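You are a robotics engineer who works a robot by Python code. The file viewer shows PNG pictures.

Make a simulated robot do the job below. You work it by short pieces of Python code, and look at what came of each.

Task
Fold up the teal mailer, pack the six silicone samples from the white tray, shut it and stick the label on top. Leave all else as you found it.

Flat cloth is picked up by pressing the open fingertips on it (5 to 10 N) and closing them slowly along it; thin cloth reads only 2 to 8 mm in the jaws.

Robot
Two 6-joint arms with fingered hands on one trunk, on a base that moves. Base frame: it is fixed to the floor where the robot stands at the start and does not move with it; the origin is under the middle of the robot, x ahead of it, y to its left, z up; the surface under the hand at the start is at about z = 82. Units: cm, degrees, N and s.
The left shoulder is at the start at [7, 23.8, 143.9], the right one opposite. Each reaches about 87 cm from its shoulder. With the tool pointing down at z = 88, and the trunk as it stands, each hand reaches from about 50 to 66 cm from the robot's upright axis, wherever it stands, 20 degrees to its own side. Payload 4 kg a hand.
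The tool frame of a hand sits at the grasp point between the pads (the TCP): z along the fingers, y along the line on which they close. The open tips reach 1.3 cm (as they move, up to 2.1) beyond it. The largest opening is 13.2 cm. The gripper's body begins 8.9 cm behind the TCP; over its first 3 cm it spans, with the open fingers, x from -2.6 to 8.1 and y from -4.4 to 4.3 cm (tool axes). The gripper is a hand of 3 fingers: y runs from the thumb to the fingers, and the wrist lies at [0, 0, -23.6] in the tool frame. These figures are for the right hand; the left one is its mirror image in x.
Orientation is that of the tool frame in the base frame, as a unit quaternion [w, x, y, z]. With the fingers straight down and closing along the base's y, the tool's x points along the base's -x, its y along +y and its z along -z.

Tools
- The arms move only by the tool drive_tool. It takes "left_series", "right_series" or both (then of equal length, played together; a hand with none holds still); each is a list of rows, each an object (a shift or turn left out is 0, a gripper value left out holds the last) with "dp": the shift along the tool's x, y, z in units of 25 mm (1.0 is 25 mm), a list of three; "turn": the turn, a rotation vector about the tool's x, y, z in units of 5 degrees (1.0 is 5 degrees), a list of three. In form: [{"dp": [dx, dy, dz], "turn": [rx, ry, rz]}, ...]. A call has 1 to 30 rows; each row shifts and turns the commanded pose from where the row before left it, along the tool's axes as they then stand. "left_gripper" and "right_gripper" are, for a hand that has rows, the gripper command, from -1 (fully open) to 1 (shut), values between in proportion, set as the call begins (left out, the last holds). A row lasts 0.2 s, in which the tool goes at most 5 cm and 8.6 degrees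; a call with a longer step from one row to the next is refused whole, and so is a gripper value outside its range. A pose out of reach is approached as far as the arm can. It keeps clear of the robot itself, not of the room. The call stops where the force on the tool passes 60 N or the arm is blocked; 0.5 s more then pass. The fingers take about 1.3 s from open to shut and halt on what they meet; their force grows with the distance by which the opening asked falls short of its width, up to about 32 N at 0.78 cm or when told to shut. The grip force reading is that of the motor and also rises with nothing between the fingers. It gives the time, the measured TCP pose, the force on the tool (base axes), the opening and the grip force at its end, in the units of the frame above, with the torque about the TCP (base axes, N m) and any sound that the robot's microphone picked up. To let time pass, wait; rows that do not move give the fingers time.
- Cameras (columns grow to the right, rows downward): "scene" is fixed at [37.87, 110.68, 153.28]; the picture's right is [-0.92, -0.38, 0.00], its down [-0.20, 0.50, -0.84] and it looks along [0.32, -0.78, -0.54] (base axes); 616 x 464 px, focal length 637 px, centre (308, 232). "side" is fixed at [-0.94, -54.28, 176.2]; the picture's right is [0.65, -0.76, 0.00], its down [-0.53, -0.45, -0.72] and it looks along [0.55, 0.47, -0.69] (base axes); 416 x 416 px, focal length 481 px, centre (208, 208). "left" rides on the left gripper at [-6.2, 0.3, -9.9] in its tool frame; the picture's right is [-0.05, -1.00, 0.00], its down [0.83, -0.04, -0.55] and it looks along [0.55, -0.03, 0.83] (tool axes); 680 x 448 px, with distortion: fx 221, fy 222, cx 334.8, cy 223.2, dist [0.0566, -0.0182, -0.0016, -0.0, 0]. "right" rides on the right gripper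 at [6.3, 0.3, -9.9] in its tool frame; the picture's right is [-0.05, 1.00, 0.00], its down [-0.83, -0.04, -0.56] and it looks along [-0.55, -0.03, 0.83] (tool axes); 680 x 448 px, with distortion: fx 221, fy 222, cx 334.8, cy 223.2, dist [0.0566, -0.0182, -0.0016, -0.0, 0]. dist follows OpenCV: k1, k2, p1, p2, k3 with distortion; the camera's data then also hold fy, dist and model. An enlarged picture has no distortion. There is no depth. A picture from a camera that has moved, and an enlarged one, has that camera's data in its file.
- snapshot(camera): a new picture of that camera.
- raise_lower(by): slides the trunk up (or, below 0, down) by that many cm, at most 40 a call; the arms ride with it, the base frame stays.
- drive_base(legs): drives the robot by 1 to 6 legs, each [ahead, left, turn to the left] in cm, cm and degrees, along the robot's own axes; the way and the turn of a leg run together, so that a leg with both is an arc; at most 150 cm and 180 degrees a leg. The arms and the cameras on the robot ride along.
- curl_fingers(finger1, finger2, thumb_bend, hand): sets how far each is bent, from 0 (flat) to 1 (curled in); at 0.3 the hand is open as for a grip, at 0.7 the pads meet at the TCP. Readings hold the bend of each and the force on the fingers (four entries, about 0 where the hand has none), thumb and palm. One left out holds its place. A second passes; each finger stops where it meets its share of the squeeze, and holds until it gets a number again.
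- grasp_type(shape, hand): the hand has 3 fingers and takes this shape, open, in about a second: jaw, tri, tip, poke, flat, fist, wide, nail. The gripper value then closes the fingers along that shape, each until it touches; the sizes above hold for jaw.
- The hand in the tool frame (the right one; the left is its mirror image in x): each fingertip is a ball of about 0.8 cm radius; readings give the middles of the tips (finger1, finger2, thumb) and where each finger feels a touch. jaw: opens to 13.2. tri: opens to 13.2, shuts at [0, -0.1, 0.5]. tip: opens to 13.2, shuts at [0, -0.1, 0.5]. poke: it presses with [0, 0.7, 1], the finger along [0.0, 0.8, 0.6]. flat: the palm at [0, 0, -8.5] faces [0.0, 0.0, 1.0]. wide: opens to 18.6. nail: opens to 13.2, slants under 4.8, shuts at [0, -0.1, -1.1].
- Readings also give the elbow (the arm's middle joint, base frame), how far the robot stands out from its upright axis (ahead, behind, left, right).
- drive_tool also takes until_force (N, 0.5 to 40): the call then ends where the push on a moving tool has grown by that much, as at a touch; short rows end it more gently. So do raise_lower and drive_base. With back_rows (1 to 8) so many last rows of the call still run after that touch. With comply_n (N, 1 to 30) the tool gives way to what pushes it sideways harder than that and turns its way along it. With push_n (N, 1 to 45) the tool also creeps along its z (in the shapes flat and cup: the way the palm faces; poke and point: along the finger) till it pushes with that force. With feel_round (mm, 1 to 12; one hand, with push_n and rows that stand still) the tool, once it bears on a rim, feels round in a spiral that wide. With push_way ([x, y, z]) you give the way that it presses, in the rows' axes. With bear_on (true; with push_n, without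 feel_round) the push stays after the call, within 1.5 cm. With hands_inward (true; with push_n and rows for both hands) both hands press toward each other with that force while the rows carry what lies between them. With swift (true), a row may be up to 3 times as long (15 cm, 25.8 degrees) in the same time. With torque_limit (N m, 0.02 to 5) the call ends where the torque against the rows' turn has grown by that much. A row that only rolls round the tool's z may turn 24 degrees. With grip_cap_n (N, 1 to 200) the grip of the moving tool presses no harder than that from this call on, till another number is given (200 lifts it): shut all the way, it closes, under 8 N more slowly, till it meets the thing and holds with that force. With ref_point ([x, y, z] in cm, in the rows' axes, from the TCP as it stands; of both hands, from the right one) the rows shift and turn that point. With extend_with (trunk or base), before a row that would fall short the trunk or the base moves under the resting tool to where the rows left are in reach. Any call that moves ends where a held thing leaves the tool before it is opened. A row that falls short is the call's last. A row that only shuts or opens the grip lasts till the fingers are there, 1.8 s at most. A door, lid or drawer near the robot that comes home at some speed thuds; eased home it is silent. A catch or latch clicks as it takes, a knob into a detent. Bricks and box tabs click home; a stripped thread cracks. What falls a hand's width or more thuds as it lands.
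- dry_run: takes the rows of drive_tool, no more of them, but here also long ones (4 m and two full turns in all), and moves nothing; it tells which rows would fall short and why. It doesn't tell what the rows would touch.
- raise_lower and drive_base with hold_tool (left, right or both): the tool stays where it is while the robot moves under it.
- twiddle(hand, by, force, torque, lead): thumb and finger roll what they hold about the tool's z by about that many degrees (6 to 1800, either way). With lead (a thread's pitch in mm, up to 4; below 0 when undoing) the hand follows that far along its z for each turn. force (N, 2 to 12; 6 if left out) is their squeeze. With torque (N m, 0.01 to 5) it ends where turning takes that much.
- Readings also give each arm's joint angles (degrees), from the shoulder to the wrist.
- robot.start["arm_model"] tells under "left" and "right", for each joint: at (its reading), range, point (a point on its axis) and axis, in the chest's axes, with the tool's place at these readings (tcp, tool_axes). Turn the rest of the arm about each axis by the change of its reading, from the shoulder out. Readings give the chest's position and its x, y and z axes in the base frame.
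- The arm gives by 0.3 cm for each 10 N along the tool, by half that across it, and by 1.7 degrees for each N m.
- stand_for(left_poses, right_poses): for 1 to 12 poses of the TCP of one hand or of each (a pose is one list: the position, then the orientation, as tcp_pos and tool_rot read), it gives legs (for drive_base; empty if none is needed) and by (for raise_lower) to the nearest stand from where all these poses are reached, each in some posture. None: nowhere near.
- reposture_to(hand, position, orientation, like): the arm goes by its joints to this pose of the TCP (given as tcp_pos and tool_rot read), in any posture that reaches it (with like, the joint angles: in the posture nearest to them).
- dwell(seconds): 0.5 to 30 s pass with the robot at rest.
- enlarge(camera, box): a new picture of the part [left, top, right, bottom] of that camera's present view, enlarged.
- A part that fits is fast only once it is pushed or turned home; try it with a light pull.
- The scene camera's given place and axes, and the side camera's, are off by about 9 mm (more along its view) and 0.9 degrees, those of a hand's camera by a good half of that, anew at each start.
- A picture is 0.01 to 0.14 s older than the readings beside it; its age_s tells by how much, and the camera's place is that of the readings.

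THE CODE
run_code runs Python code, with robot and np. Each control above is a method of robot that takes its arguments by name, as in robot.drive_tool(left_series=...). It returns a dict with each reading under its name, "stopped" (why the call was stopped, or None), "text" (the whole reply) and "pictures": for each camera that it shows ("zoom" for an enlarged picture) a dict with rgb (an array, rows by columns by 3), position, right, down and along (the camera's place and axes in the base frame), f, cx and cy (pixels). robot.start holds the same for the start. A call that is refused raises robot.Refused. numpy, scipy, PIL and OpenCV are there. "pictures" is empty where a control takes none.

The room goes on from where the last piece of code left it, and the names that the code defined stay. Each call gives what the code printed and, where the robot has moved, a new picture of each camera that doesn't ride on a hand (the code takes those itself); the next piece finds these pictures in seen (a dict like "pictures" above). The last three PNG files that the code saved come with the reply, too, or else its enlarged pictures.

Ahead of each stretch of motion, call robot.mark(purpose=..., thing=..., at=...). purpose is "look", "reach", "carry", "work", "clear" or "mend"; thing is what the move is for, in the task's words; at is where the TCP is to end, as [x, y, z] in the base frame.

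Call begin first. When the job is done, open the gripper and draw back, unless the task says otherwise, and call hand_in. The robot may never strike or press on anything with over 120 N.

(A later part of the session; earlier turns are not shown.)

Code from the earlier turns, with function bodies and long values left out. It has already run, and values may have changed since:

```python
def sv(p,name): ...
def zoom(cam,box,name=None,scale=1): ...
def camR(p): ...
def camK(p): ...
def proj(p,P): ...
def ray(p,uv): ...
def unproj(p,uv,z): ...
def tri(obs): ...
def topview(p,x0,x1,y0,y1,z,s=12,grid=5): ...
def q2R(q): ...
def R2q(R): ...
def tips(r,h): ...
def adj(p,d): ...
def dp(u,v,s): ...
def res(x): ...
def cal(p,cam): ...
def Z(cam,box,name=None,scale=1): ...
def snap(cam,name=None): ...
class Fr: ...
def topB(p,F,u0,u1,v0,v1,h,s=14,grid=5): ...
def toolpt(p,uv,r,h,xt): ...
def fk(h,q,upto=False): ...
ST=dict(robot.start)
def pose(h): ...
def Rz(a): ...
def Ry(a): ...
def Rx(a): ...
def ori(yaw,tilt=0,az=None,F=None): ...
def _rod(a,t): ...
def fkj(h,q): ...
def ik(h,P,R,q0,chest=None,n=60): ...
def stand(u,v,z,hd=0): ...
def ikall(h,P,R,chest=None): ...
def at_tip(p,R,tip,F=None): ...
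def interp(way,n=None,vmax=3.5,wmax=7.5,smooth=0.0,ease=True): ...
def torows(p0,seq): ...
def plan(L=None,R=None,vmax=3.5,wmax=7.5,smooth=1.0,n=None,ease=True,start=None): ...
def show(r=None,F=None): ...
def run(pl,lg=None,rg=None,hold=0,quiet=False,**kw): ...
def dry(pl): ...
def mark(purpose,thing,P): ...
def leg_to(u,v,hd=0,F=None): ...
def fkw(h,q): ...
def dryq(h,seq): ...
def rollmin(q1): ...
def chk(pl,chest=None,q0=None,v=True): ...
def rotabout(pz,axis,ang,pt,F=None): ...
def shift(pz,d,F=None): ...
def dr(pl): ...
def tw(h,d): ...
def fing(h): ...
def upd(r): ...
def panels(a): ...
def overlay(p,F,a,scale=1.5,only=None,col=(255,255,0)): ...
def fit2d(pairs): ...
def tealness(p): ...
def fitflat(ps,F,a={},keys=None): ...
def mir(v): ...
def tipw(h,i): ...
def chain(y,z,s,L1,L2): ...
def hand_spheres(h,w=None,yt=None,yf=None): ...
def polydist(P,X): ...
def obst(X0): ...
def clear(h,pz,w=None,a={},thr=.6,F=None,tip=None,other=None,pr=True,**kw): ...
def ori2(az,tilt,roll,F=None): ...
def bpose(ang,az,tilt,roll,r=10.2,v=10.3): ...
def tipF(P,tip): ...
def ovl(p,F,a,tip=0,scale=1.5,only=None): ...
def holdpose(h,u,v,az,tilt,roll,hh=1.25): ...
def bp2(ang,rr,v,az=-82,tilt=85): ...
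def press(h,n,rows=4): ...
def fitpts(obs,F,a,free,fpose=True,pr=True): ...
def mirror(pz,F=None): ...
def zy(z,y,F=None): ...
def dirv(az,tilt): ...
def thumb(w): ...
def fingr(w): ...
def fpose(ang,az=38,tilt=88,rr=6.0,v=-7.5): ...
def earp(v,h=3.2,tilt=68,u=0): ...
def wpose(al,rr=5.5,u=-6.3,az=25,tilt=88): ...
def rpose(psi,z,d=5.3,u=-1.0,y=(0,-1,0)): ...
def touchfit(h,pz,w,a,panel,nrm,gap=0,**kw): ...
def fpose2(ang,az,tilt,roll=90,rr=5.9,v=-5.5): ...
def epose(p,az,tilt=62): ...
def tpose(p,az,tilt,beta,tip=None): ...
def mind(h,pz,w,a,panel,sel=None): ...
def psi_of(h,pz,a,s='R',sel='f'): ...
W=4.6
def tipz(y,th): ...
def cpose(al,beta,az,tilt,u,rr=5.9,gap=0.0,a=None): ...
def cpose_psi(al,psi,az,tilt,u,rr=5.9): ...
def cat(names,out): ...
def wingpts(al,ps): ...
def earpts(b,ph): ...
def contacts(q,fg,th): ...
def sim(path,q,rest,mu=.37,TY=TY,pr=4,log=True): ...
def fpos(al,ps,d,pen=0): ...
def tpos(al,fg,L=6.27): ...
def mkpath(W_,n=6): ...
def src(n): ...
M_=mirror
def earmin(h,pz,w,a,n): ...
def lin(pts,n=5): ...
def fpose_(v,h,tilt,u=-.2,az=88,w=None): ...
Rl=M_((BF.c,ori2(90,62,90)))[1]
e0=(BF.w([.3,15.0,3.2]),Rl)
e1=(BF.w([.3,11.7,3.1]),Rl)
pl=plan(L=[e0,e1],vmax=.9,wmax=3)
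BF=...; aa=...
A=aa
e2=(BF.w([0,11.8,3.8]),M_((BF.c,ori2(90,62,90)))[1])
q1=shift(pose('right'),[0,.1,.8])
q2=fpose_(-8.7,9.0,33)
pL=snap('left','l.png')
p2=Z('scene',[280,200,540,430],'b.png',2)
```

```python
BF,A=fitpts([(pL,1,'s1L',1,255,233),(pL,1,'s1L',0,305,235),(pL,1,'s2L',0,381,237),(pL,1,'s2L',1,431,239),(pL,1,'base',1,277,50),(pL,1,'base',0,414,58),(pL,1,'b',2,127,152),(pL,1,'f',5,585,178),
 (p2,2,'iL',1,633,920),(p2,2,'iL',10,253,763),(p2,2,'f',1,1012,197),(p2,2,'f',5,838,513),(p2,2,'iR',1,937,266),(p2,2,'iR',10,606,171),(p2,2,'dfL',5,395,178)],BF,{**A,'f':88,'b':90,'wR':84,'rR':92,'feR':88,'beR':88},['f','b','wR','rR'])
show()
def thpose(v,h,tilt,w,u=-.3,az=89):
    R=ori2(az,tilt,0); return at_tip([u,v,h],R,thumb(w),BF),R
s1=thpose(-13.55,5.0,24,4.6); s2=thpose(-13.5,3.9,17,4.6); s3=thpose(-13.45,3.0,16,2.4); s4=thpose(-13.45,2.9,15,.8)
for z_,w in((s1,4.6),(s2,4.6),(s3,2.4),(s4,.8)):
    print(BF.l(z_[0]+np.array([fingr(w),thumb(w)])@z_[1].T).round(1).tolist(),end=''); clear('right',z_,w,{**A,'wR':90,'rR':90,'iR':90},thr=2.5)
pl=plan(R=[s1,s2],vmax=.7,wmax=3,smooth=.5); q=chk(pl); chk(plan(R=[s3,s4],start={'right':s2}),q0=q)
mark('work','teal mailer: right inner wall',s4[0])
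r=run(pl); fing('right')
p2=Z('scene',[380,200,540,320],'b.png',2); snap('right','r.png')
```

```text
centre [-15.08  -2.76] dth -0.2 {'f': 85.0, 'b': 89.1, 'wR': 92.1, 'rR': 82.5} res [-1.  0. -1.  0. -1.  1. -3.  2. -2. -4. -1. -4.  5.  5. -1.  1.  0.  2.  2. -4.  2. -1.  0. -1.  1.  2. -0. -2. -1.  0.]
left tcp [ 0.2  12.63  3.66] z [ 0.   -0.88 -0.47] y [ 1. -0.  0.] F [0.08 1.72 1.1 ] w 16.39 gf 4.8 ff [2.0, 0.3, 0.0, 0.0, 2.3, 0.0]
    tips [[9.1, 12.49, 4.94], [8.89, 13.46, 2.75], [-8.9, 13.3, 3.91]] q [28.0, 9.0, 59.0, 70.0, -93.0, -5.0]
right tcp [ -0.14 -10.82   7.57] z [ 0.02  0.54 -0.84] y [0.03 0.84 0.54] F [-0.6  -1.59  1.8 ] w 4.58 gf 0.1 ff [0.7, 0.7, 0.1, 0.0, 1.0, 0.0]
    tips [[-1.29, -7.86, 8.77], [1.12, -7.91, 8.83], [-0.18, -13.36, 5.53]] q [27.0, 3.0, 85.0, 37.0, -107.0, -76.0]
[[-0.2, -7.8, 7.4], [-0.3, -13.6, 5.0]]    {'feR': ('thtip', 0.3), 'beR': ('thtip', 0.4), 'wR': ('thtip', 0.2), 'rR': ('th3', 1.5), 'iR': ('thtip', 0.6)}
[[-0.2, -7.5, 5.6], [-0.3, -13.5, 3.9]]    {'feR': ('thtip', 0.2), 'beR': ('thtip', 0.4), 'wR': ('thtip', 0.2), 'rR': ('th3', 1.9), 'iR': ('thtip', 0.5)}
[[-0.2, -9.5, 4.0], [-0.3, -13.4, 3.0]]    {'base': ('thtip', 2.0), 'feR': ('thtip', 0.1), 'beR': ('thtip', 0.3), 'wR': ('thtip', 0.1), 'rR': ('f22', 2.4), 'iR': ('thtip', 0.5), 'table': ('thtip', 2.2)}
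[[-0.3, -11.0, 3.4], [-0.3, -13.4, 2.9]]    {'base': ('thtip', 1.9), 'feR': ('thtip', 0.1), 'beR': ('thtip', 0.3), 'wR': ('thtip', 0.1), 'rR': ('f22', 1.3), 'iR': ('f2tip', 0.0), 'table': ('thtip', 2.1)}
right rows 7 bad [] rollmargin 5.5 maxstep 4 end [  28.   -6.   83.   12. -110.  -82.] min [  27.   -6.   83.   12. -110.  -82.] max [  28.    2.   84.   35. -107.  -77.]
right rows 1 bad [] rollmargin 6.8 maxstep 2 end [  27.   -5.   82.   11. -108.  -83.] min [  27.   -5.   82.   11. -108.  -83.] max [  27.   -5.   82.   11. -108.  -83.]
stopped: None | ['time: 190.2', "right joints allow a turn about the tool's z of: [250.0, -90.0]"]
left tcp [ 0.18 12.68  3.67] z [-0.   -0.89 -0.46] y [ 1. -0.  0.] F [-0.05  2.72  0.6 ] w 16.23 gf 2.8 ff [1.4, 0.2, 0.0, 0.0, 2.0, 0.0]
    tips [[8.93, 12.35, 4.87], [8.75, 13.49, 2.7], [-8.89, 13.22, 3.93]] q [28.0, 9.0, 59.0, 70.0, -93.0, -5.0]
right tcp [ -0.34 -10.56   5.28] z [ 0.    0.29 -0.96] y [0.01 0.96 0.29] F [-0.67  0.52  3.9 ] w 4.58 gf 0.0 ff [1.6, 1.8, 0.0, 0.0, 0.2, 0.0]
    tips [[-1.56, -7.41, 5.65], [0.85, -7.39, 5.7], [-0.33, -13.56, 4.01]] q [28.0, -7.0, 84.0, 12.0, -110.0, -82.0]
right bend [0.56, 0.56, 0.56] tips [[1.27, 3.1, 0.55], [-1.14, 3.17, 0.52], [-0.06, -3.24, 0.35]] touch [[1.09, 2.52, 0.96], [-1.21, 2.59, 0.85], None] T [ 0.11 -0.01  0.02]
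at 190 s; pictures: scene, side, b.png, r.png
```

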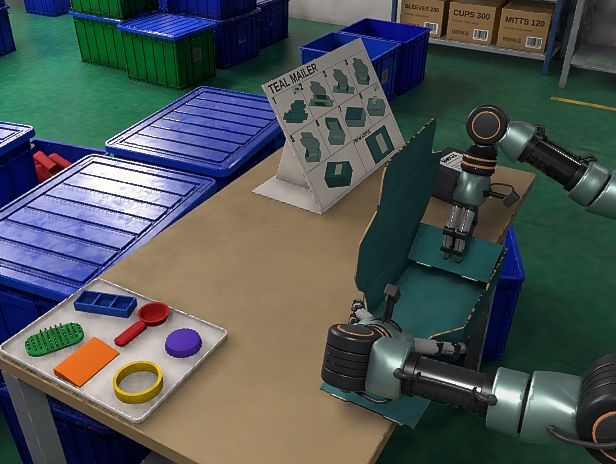

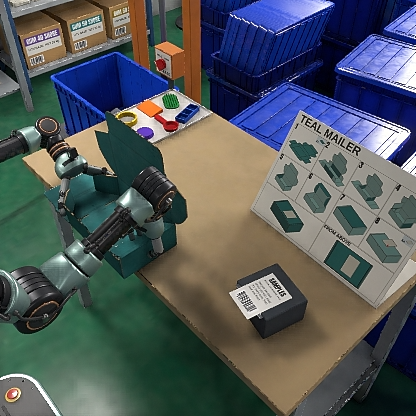

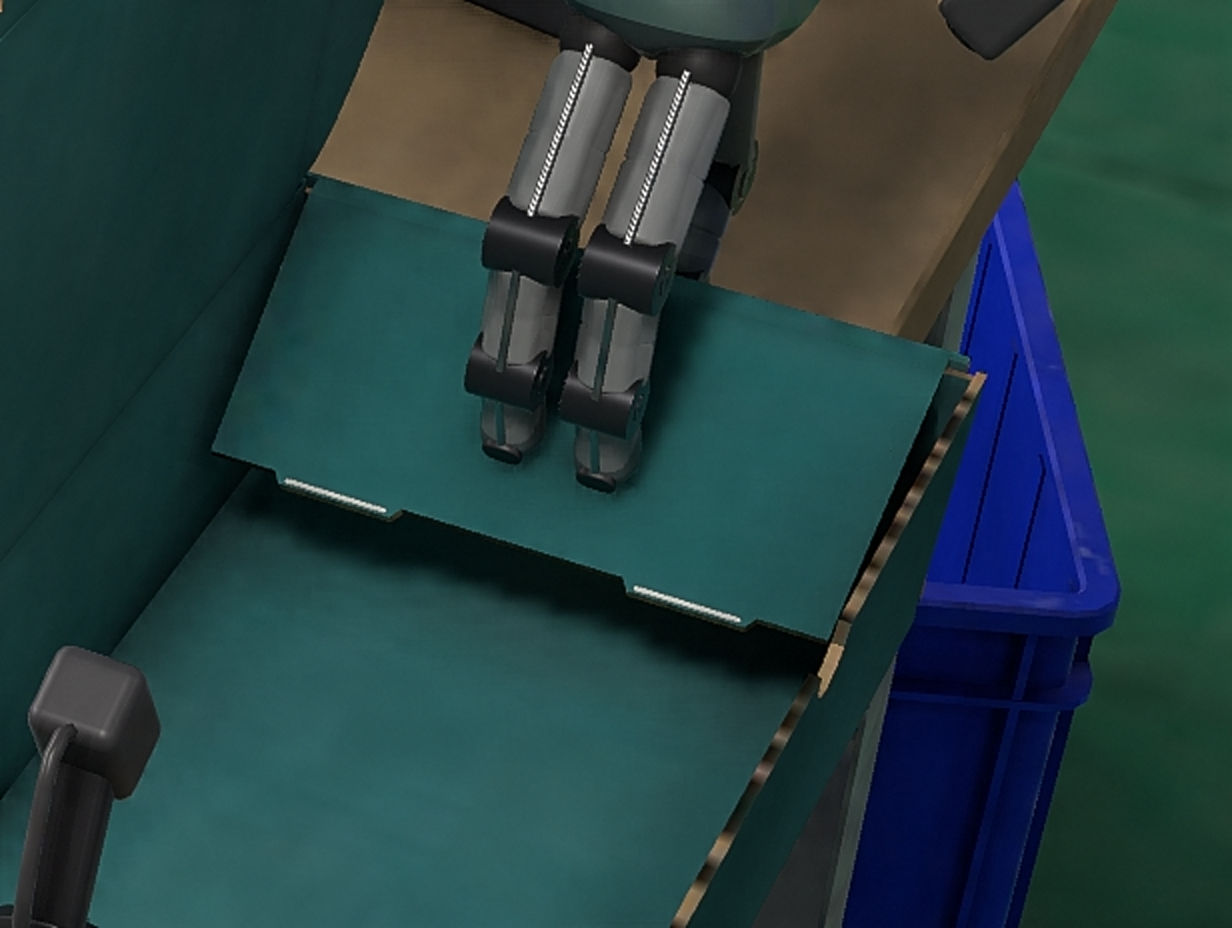

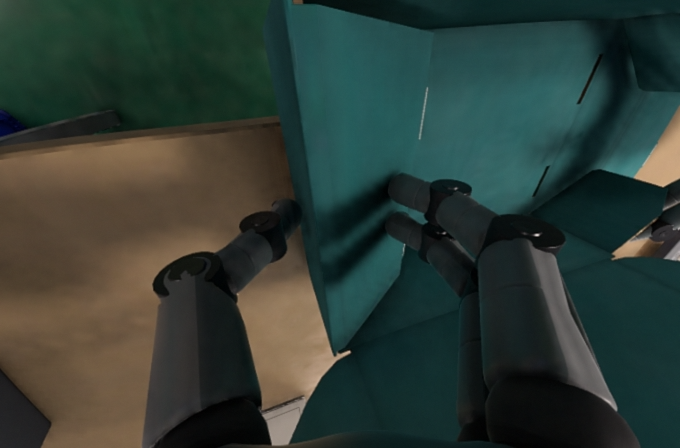

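```python
r=run(plan(R=[s3],n=7),rg=1,grip_cap_n=200); fing('right')
p2=Z('scene',[380,200,540,320],'b.png',2)
```

```text
stopped: None | ['time: 192.1', "right joints allow a turn about the tool's z of: [250.0, -90.0]"]
left tcp [ 0.21 12.63  3.65] z [ 0.   -0.88 -0.47] y [ 1. -0.  0.] F [ 0.17  1.84 -0.3 ] w 15.92 gf 0.4 ff [1.0, 0.1, 0.0, 0.0, 1.3, 0.1]
    tips [[8.99, 12.44, 4.97], [8.79, 13.46, 2.68], [-8.65, 13.15, 3.87]] q [28.0, 9.0, 59.0, 70.0, -93.0, -5.0]
right tcp [ -0.12 -11.69   3.83] z [ 0.01  0.28 -0.96] y [0.01 0.96 0.28] F [-0.07 -1.02  2.4 ] w 3.16 gf 10.2 ff [1.7, 1.5, 0.0, 0.0, 4.0, 0.1]
    tips [[-1.28, -9.47, 4.05], [1.06, -9.46, 4.07], [-0.15, -13.6, 2.9]] q [27.0, -5.0, 82.0, 12.0, -108.0, -83.0]
right bend [0.62, 0.62, 0.61] tips [[1.19, 2.18, 0.41], [-1.15, 2.22, 0.4], [0.0, -2.09, 0.35]] touch [[1.08, 1.51, 0.48], [-1.13, 1.54, 0.46], [-0.02, -1.47, 0.51]] T [0.   0.   0.03]
at 192 s; pictures: scene, side, b.png
```

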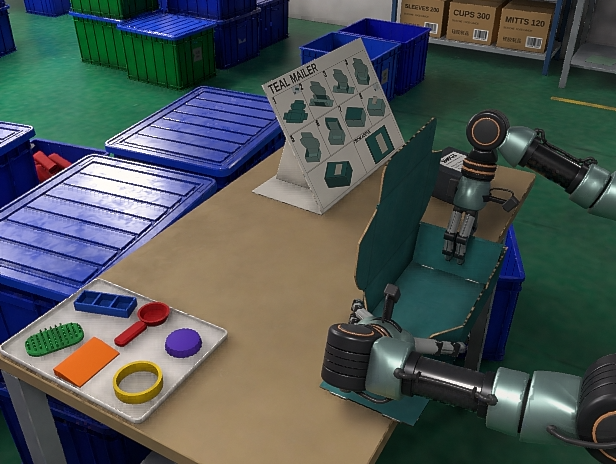

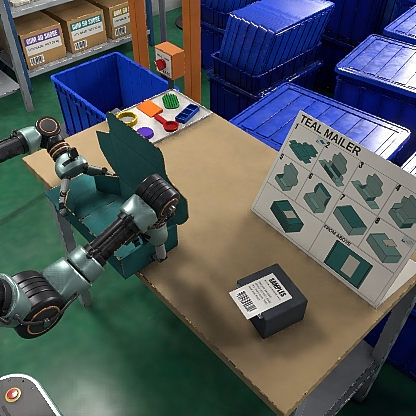

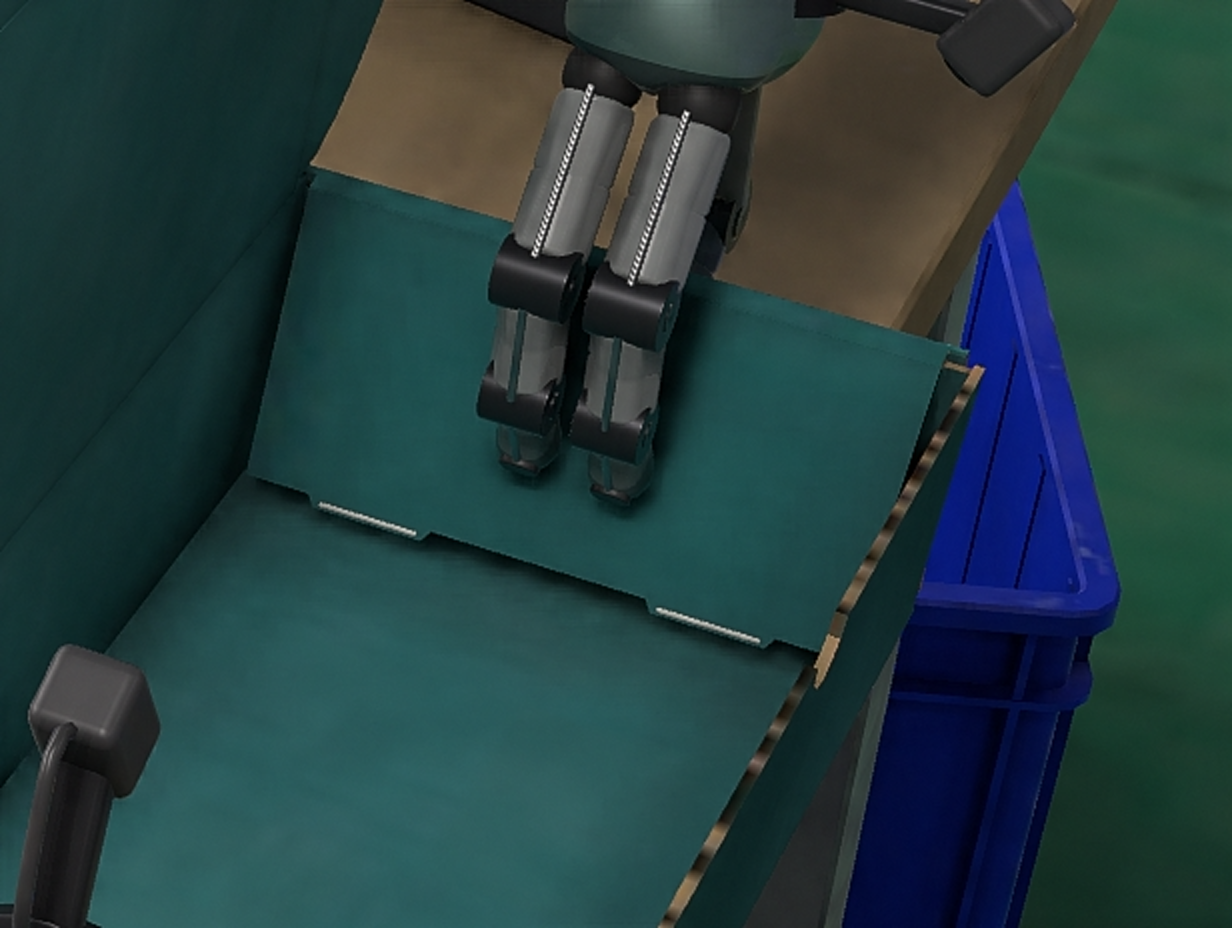

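```python
r=run(plan(R=[s4],n=7),hold=4); fing('right')
p2=Z('scene',[380,200,540,320],'b.png',2)
```

```text
stopped: None | ['time: 194.9', "right joints allow a turn about the tool's z of: [250.0, -90.0]"]
left tcp [ 0.19 12.66  3.64] z [-0.   -0.89 -0.47] y [ 1. -0.  0.] F [0.06 0.31 0.1 ] w 15.93 gf 0.5 ff [0.6, 0.1, 0.0, 0.1, 0.9, 0.0]
    tips [[8.96, 12.31, 4.95], [8.77, 13.48, 2.66], [-8.67, 13.19, 3.87]] q [28.0, 9.0, 59.0, 70.0, -93.0, -5.0]
right tcp [ -0.26 -12.08   3.69] z [ 0.01  0.25 -0.97] y [0.02 0.97 0.25] F [1.39 2.5  6.8 ] w 2.27 gf 31.2 ff [13.8, 14.5, 0.0, 0.1, 23.9, 0.1]
    tips [[-1.42, -10.28, 3.75], [1.03, -10.33, 3.79], [-0.25, -13.61, 3.11]] q [27.0, -5.0, 83.0, 11.0, -108.0, -83.0]
right bend [0.65, 0.65, 0.64] tips [[1.19, 1.74, 0.39], [-1.26, 1.75, 0.36], [-0.04, -1.62, 0.17]] touch [[1.16, 1.25, 0.39], [-1.14, 1.22, 0.42], [-0.04, -1.15, 0.41]] T [ 0.04 -0.03  0.01]
at 195 s; pictures: scene, side, b.png
```

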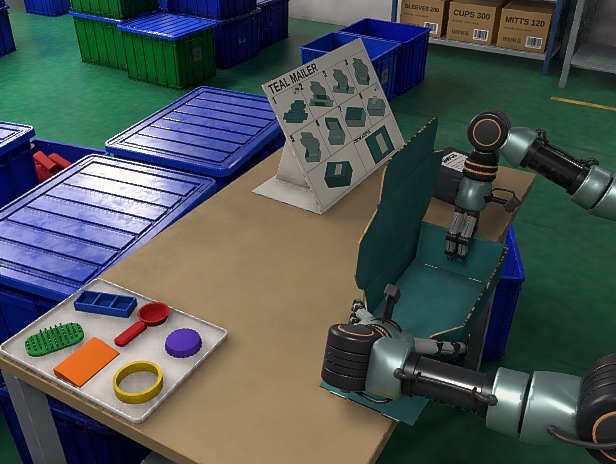

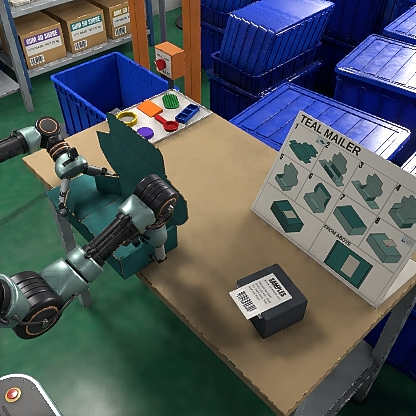

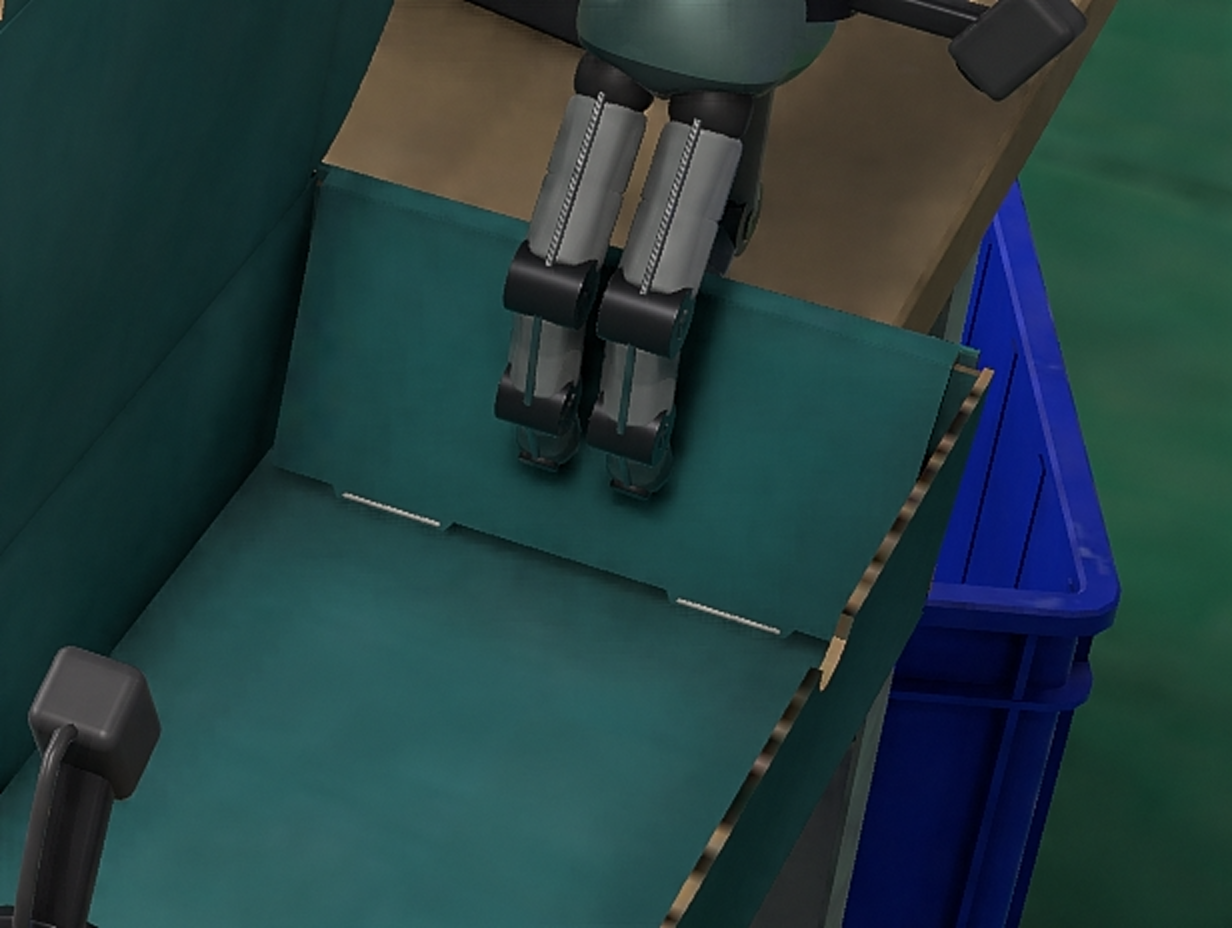

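```python
pa=Z('left',[265,10,425,100],'a.png',2); pb=Z('scene',[475,235,515,295],'b.png',2); pc=Z('right',[230,0,430,150],'c.png',2)
print(ST['text'][:1500] if 'text' in ST else r['text'])
```

```text
time: 194.9
left_tcp_pos: [53.13, 31.67, 85.64]
left_tool_rot: [0.342, 0.644, 0.564, -0.388]
left_wrist_force: [0.1, 0.3, 0.1]
left_mean force: [-0.4, 0.23, 0.12]
left_torque: [-0.01, -0.03, 0.01]
left_gripper_width: 15.93
left_grasp_force: 0.5
left_shape: wide
left_bend: [0.17, 0.19, 0.08]
left_finger forces: [0.6, 0.1, 0.0, 0.1, 0.9, 0.0]
left_fingertips: [[-1.29, 8.77, -0.3], [1.28, 8.57, -0.28], [0.01, -8.86, -0.57]]
left_touch: [[-1.23, 8.32, 0.01], -, [-0.21, -4.4, -5.74]]
left_joint angles: [27.6, 9.0, 0.0, 59.2, 69.9, -92.6, -5.0]
left_elbow: [23.93, 53.43, 101.49]
right_tcp_pos: [49.51, 7.19, 85.69]
right_tool_rot: [0.011, 0.074, 0.989, 0.128]
right_wrist_force: [1.7, 2.3, 6.8]
right_mean force: [1.44, 1.84, 6.66]
right_torque: [0.04, -0.04, 0.01]
right_gripper_width: 2.27
right_grasp_force: 31.2
right_shape: wide
right_bend: [0.65, 0.65, 0.64]
right_finger forces: [13.8, 14.5, 0.0, 0.1, 23.9, 0.1]
right_fingertips: [[1.19, 1.74, 0.39], [-1.26, 1.75, 0.36], [-0.04, -1.62, 0.17]]
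right_touch: [[1.16, 1.25, 0.39], [-1.14, 1.22, 0.42], [-0.04, -1.15, 0.41]]
right_joint angles: [26.6, -5.4, 0.0, 83.0, 10.6, -108.1, -83.1]
right_elbow: [17.72, 4.34, 100.45]
right joints allow a turn about the tool's z of: [250.0, -90.0]
trunk travel left (down, up): [-72.7, 21.3]
robot x, y, heading: [-3.25, 27.98, -7.2]
stands out: [65.6, 25.9, 36.9, 29.6]
chest position: [-3.06, 28.07, 128.14]
chest axes: [[0.9918, -0.128, -0.0023], [0.128, 0.9918, -0.0009], [0.0024, 0.0006, 1.0]]
at 195 s; pictures: a.png, b.png, c.png
```

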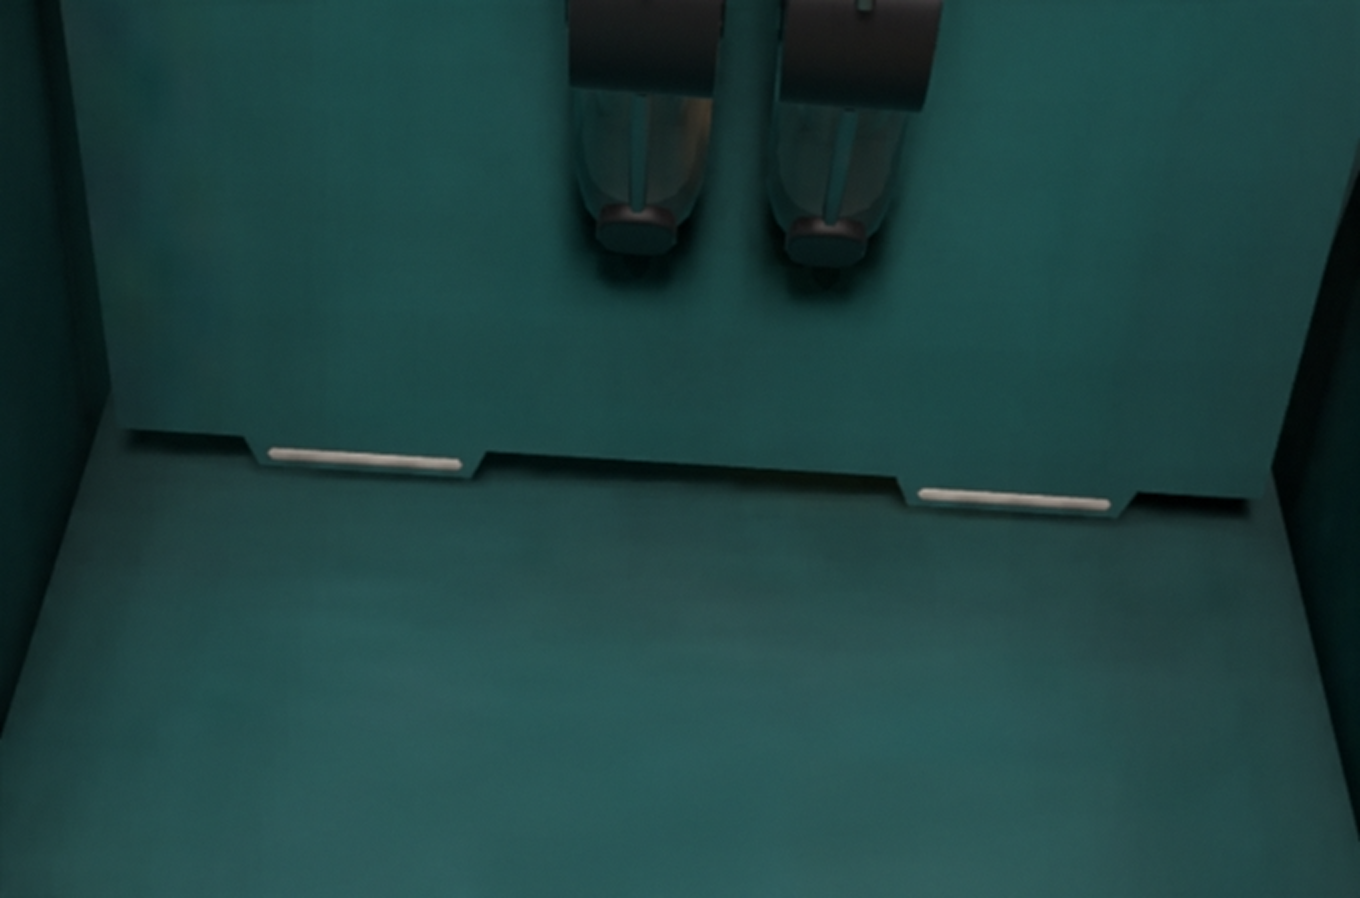

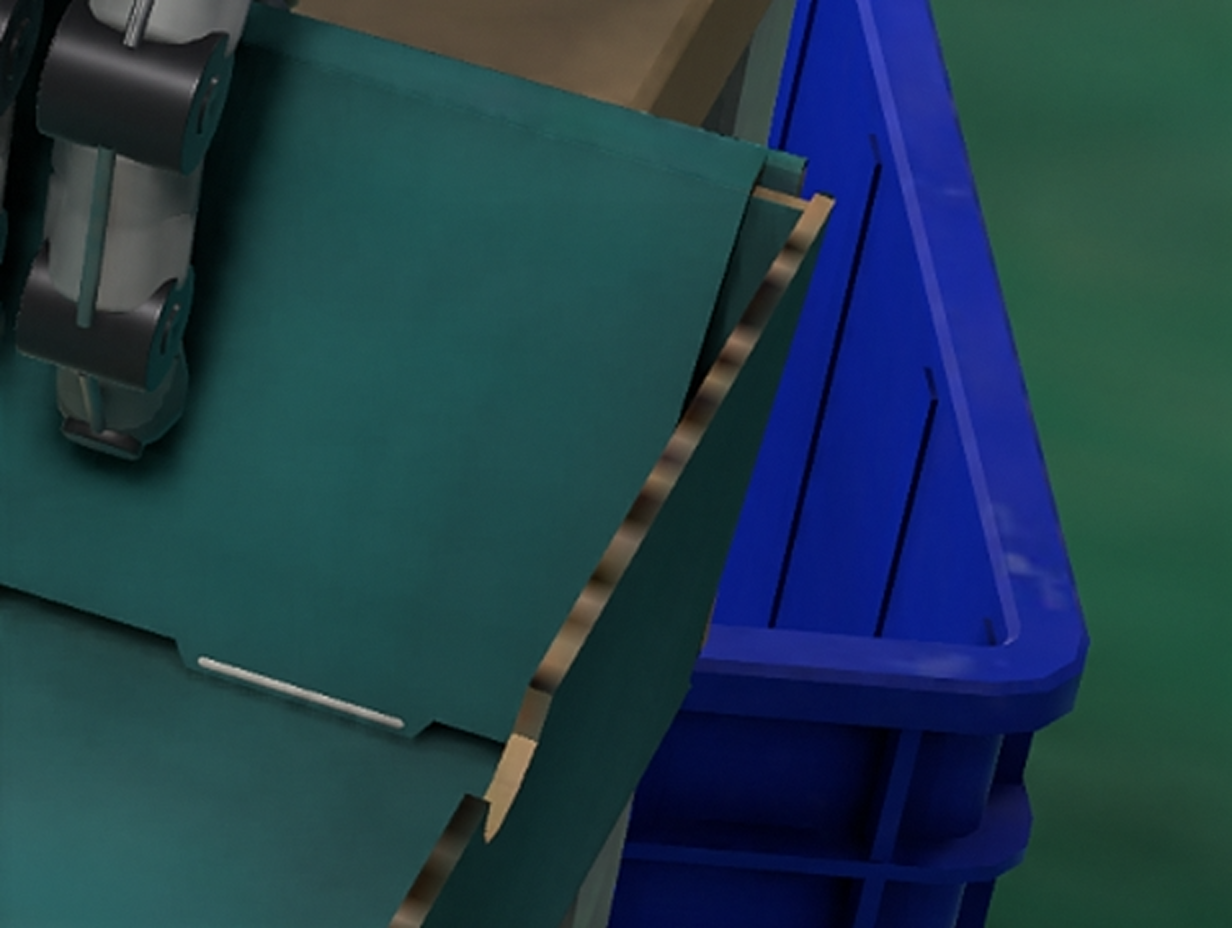

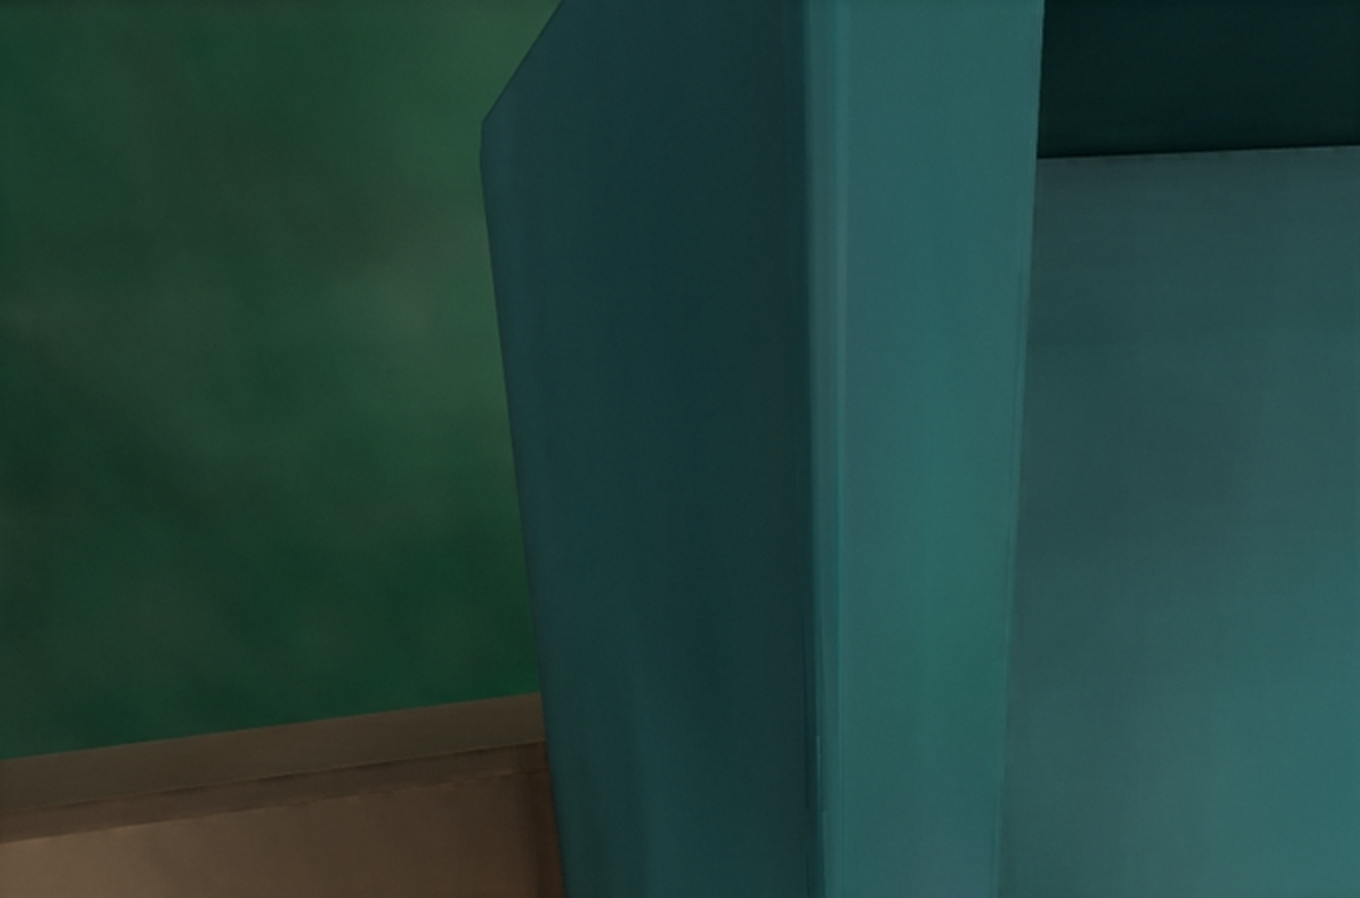

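```python
pL=snap('left')
G,aa=fitpts([(pa,2,'iR',10,120,427),(pa,2,'iR',1,1262,497),(pa,2,'iR',8,258,463),(pa,2,'iR',7,470,478),(pa,2,'iR',4,908,505),(pa,2,'iR',3,1117,517),(pb,2,'rR',0,766,148),(pb,2,'iR',3,412,738),(pb,2,'iR',4,187,667),(pb,2,'f',1,825,198),(pb,2,'wR',1,803,160),(pb,2,'f',3,487,835),(pc,2,'wR',0,482,140)],BF,{**A,'wR':88,'rR':120,'iR':40},['wR','rR','iR','f'])
print(G.l(tips(ST,'right')).round(2), BF.l(G.c))
v0=tipw('right',2)[1]; print(tipw('right',2))
s5=thpose(-13.7,1.0,11,2.9); s6=thpose(-13.6,1.15,25,.9)
for z_,w in((s5,2.9),(s6,.9)):
    print(BF.l(z_[0]+np.array([fingr(w),thumb(w)])@z_[1].T).round(1).tolist(),end=''); clear('right',z_,w,{**A,'wR':90,'rR':90,'iR':90},thr=1.5)
q=chk(plan(R=[s5,s6],vmax=.6,wmax=1.2))
```

```text
centre [-15.14  -3.27] dth -0.43 {'wR': 88.8, 'rR': 90.4, 'iR': 66.5, 'f': 86.8} res [-21.   0.  -2.  -0. -14.   1. -11.  -1.  -6.  -1.  -2.  -1.  16.   9.   2.   1.  -0.   1.  -0. -14.  13.   0.   7. -26.   2.  -3.]
[[ -1.32  -9.77   3.75]
 [  1.13  -9.81   3.79]
 [ -0.15 -13.1    3.11]] [-0.06 -0.51  0.  ]
[ -0.25 -13.61   3.11]
[[-0.2, -9.2, 1.7], [-0.3, -13.7, 1.0]]    {'base': ('thtip', 0.5), 'feR': ('thtip', 0.4), 'beR': ('thtip', 0.5), 'wR': ('thtip', 0.4), 'iR': ('thtip', 0.8), 'table': ('thtip', 0.2)}
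[[-0.3, -11.2, 2.1], [-0.3, -13.6, 1.2]]    {'base': ('thtip', 0.5), 'feR': ('f1tip', 0.3), 'beR': ('f2tip', 0.3), 'wR': ('f2tip', 0.2), 'rR': ('f21', -0.1), 'iR': ('f2tip', -0.1), 'table': ('thtip', 0.3)}
right rows 17 bad [] rollmargin 3.8 maxstep 2 end [  26.    1.   78.   26. -102.  -83.] min [  26.   -8.   78.    4. -107.  -84.] max [  27.    1.   82.   26. -102.  -83.]
at 195 s; pictures: none, as the robot has not moved
```

```python
BF=Fr(BF.w([-.06,-.5,0]),BF.th-.2)
s5=thpose(-13.4,1.05,11,3.2); s6=thpose(-13.15,1.15,23,.9)
mark('work','teal mailer: right inner wall',s6[0])
r=run(plan(R=[s5],n=5),rg=1-2*3.2/18.6); fing('right')
r=run(plan(R=[s6],n=14),rg=1,hold=2); fing('right')
p2=Z('scene',[380,200,540,320],'b.png',2)
```

```text
stopped: None | ['time: 196.4', "right joints allow a turn about the tool's z of: [250.0, -80.0]"]
left tcp [ 0.2  13.13  3.64] z [ 0.   -0.88 -0.47] y [1. 0. 0.] F [ 0.35  1.16 -1.  ] w 15.93 gf 0.9 ff [0.9, 0.2, 0.0, 0.1, 0.9, 0.0]
    tips [[8.96, 12.81, 4.96], [8.77, 13.99, 2.67], [-8.66, 13.62, 3.86]] q [28.0, 9.0, 59.0, 70.0, -93.0, -5.0]
right tcp [ -0.34 -11.16   1.93] z [-0.    0.19 -0.98] y [0.02 0.98 0.19] F [-1.34  0.23  2.9 ] w 3.32 gf 0.1 ff [0.7, 1.0, 0.0, 0.0, 3.5, 0.0]
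    tips [[-1.49, -8.95, 1.96], [0.91, -8.81, 2.0], [-0.33, -13.3, 1.18]] q [26.0, -8.0, 80.0, 4.0, -106.0, -84.0]
right bend [0.62, 0.62, 0.61] tips [[1.2, 2.15, 0.39], [-1.2, 2.35, 0.38], [-0.06, -2.24, 0.33]] touch [[1.09, 1.52, 0.6], [-1.2, 1.62, 0.48], [-0.11, -1.83, 0.8]] T [-0.01  0.02  0.05]
stopped: None | ['time: 200.5', "right joints allow a turn about the tool's z of: [250.0, -90.0]"]
left tcp [ 0.31 13.03  3.73] z [ 0.   -0.88 -0.47] y [ 1. -0.  0.] F [-0.4   0.75  0.5 ] w 15.98 gf 0.7 ff [0.6, 0.1, 0.1, 0.0, 1.2, 0.0]
    tips [[9.08, 12.69, 5.03], [8.88, 13.87, 2.75], [-8.55, 13.55, 3.97]] q [28.0, 9.0, 59.0, 70.0, -93.0, -5.0]
right tcp [ -0.46 -12.21   1.93] z [ 0.    0.38 -0.93] y [0.02 0.93 0.38] F [ 0.71 -0.81 -0.8 ] w 1.55 gf 32.0 ff [14.0, 12.8, 0.0, 0.0, 27.8, 0.0]
    tips [[-1.67, -11.08, 2.1], [0.75, -11.06, 2.03], [-0.42, -13.03, 1.64]] q [25.0, -0.0, 81.0, 22.0, -104.0, -83.0]
right bend [0.69, 0.69, 0.67] tips [[1.22, 1.09, 0.26], [-1.19, 1.12, 0.35], [-0.06, -0.87, -0.04]] touch [[1.09, 0.76, 0.05], [-1.2, 0.66, 0.12], [0.0, -0.42, 0.34]] T [-0.38  0.04 -0.04]
at 200 s; pictures: scene, side, b.png
```

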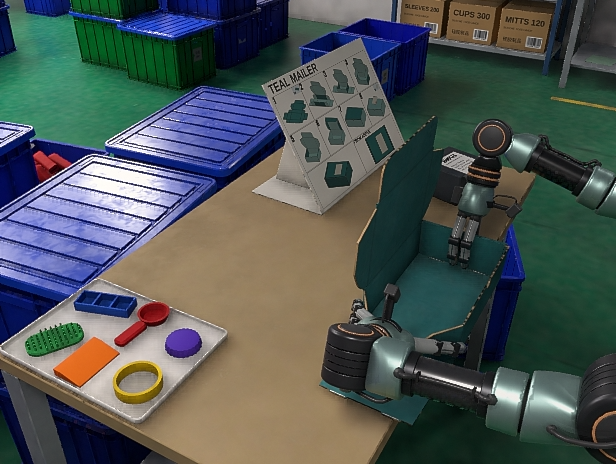

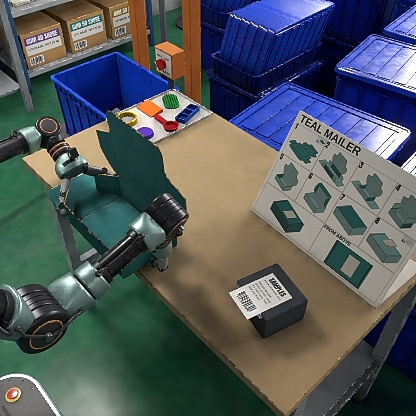

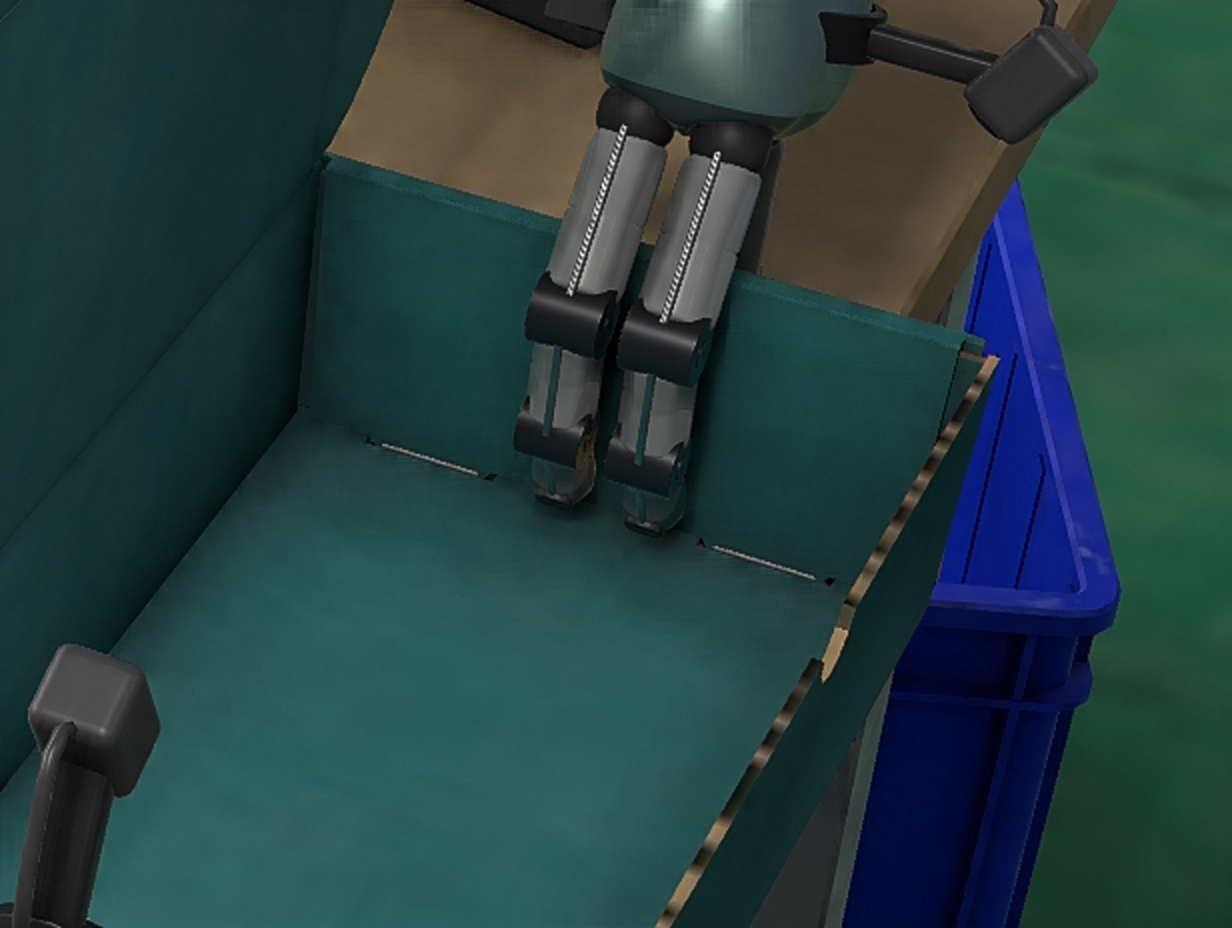

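```python
print([k for k in r.keys() if not k.startswith(('left','right'))])
s7=(BF.w([-.45,-12.2,1.35]),ori2(89,13,0))
r=run(plan(R=[s7],n=5),hold=2); fing('right')
pa=Z('left',[265,10,425,100],'a.png',2)
```

```text
['stopped', 'text', 'time', 'trunk travel left (down, up)', 'robot x, y, heading', 'stands out', 'chest position', 'chest axes', 'pictures']
stopped: None | ['time: 202.0', "right joints allow a turn about the tool's z of: [250.0, -80.0]"]
left tcp [ 0.31 13.04  3.7 ] z [ 0.   -0.88 -0.47] y [1. 0. 0.] F [-0.54  1.04  0.  ] w 15.95 gf 0.7 ff [0.7, 0.2, 0.0, 0.0, 1.0, 0.0]
    tips [[9.08, 12.72, 5.02], [8.88, 13.91, 2.73], [-8.55, 13.53, 3.92]] q [28.0, 9.0, 59.0, 70.0, -93.0, -5.0]
right tcp [ -0.46 -12.3    1.38] z [ 0.01  0.24 -0.97] y [0.02 0.97 0.24] F [-0.42  0.15  2.  ] w 1.5 gf 32.2 ff [11.3, 12.0, 0.0, 0.1, 23.0, 0.0]
    tips [[-1.66, -11.16, 1.38], [0.75, -11.15, 1.31], [-0.46, -13.26, 1.03]] q [26.0, -5.0, 81.0, 9.0, -105.0, -84.0]
right bend [0.69, 0.69, 0.67] tips [[1.22, 1.09, 0.26], [-1.19, 1.12, 0.35], [-0.02, -1.02, 0.11]] touch [[1.07, 0.6, 0.19], [-1.28, 0.62, 0.11], [-0.03, -0.39, 0.16]] T [-0.03  0.04 -0.02]
at 202 s; pictures: scene, side, a.png
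```

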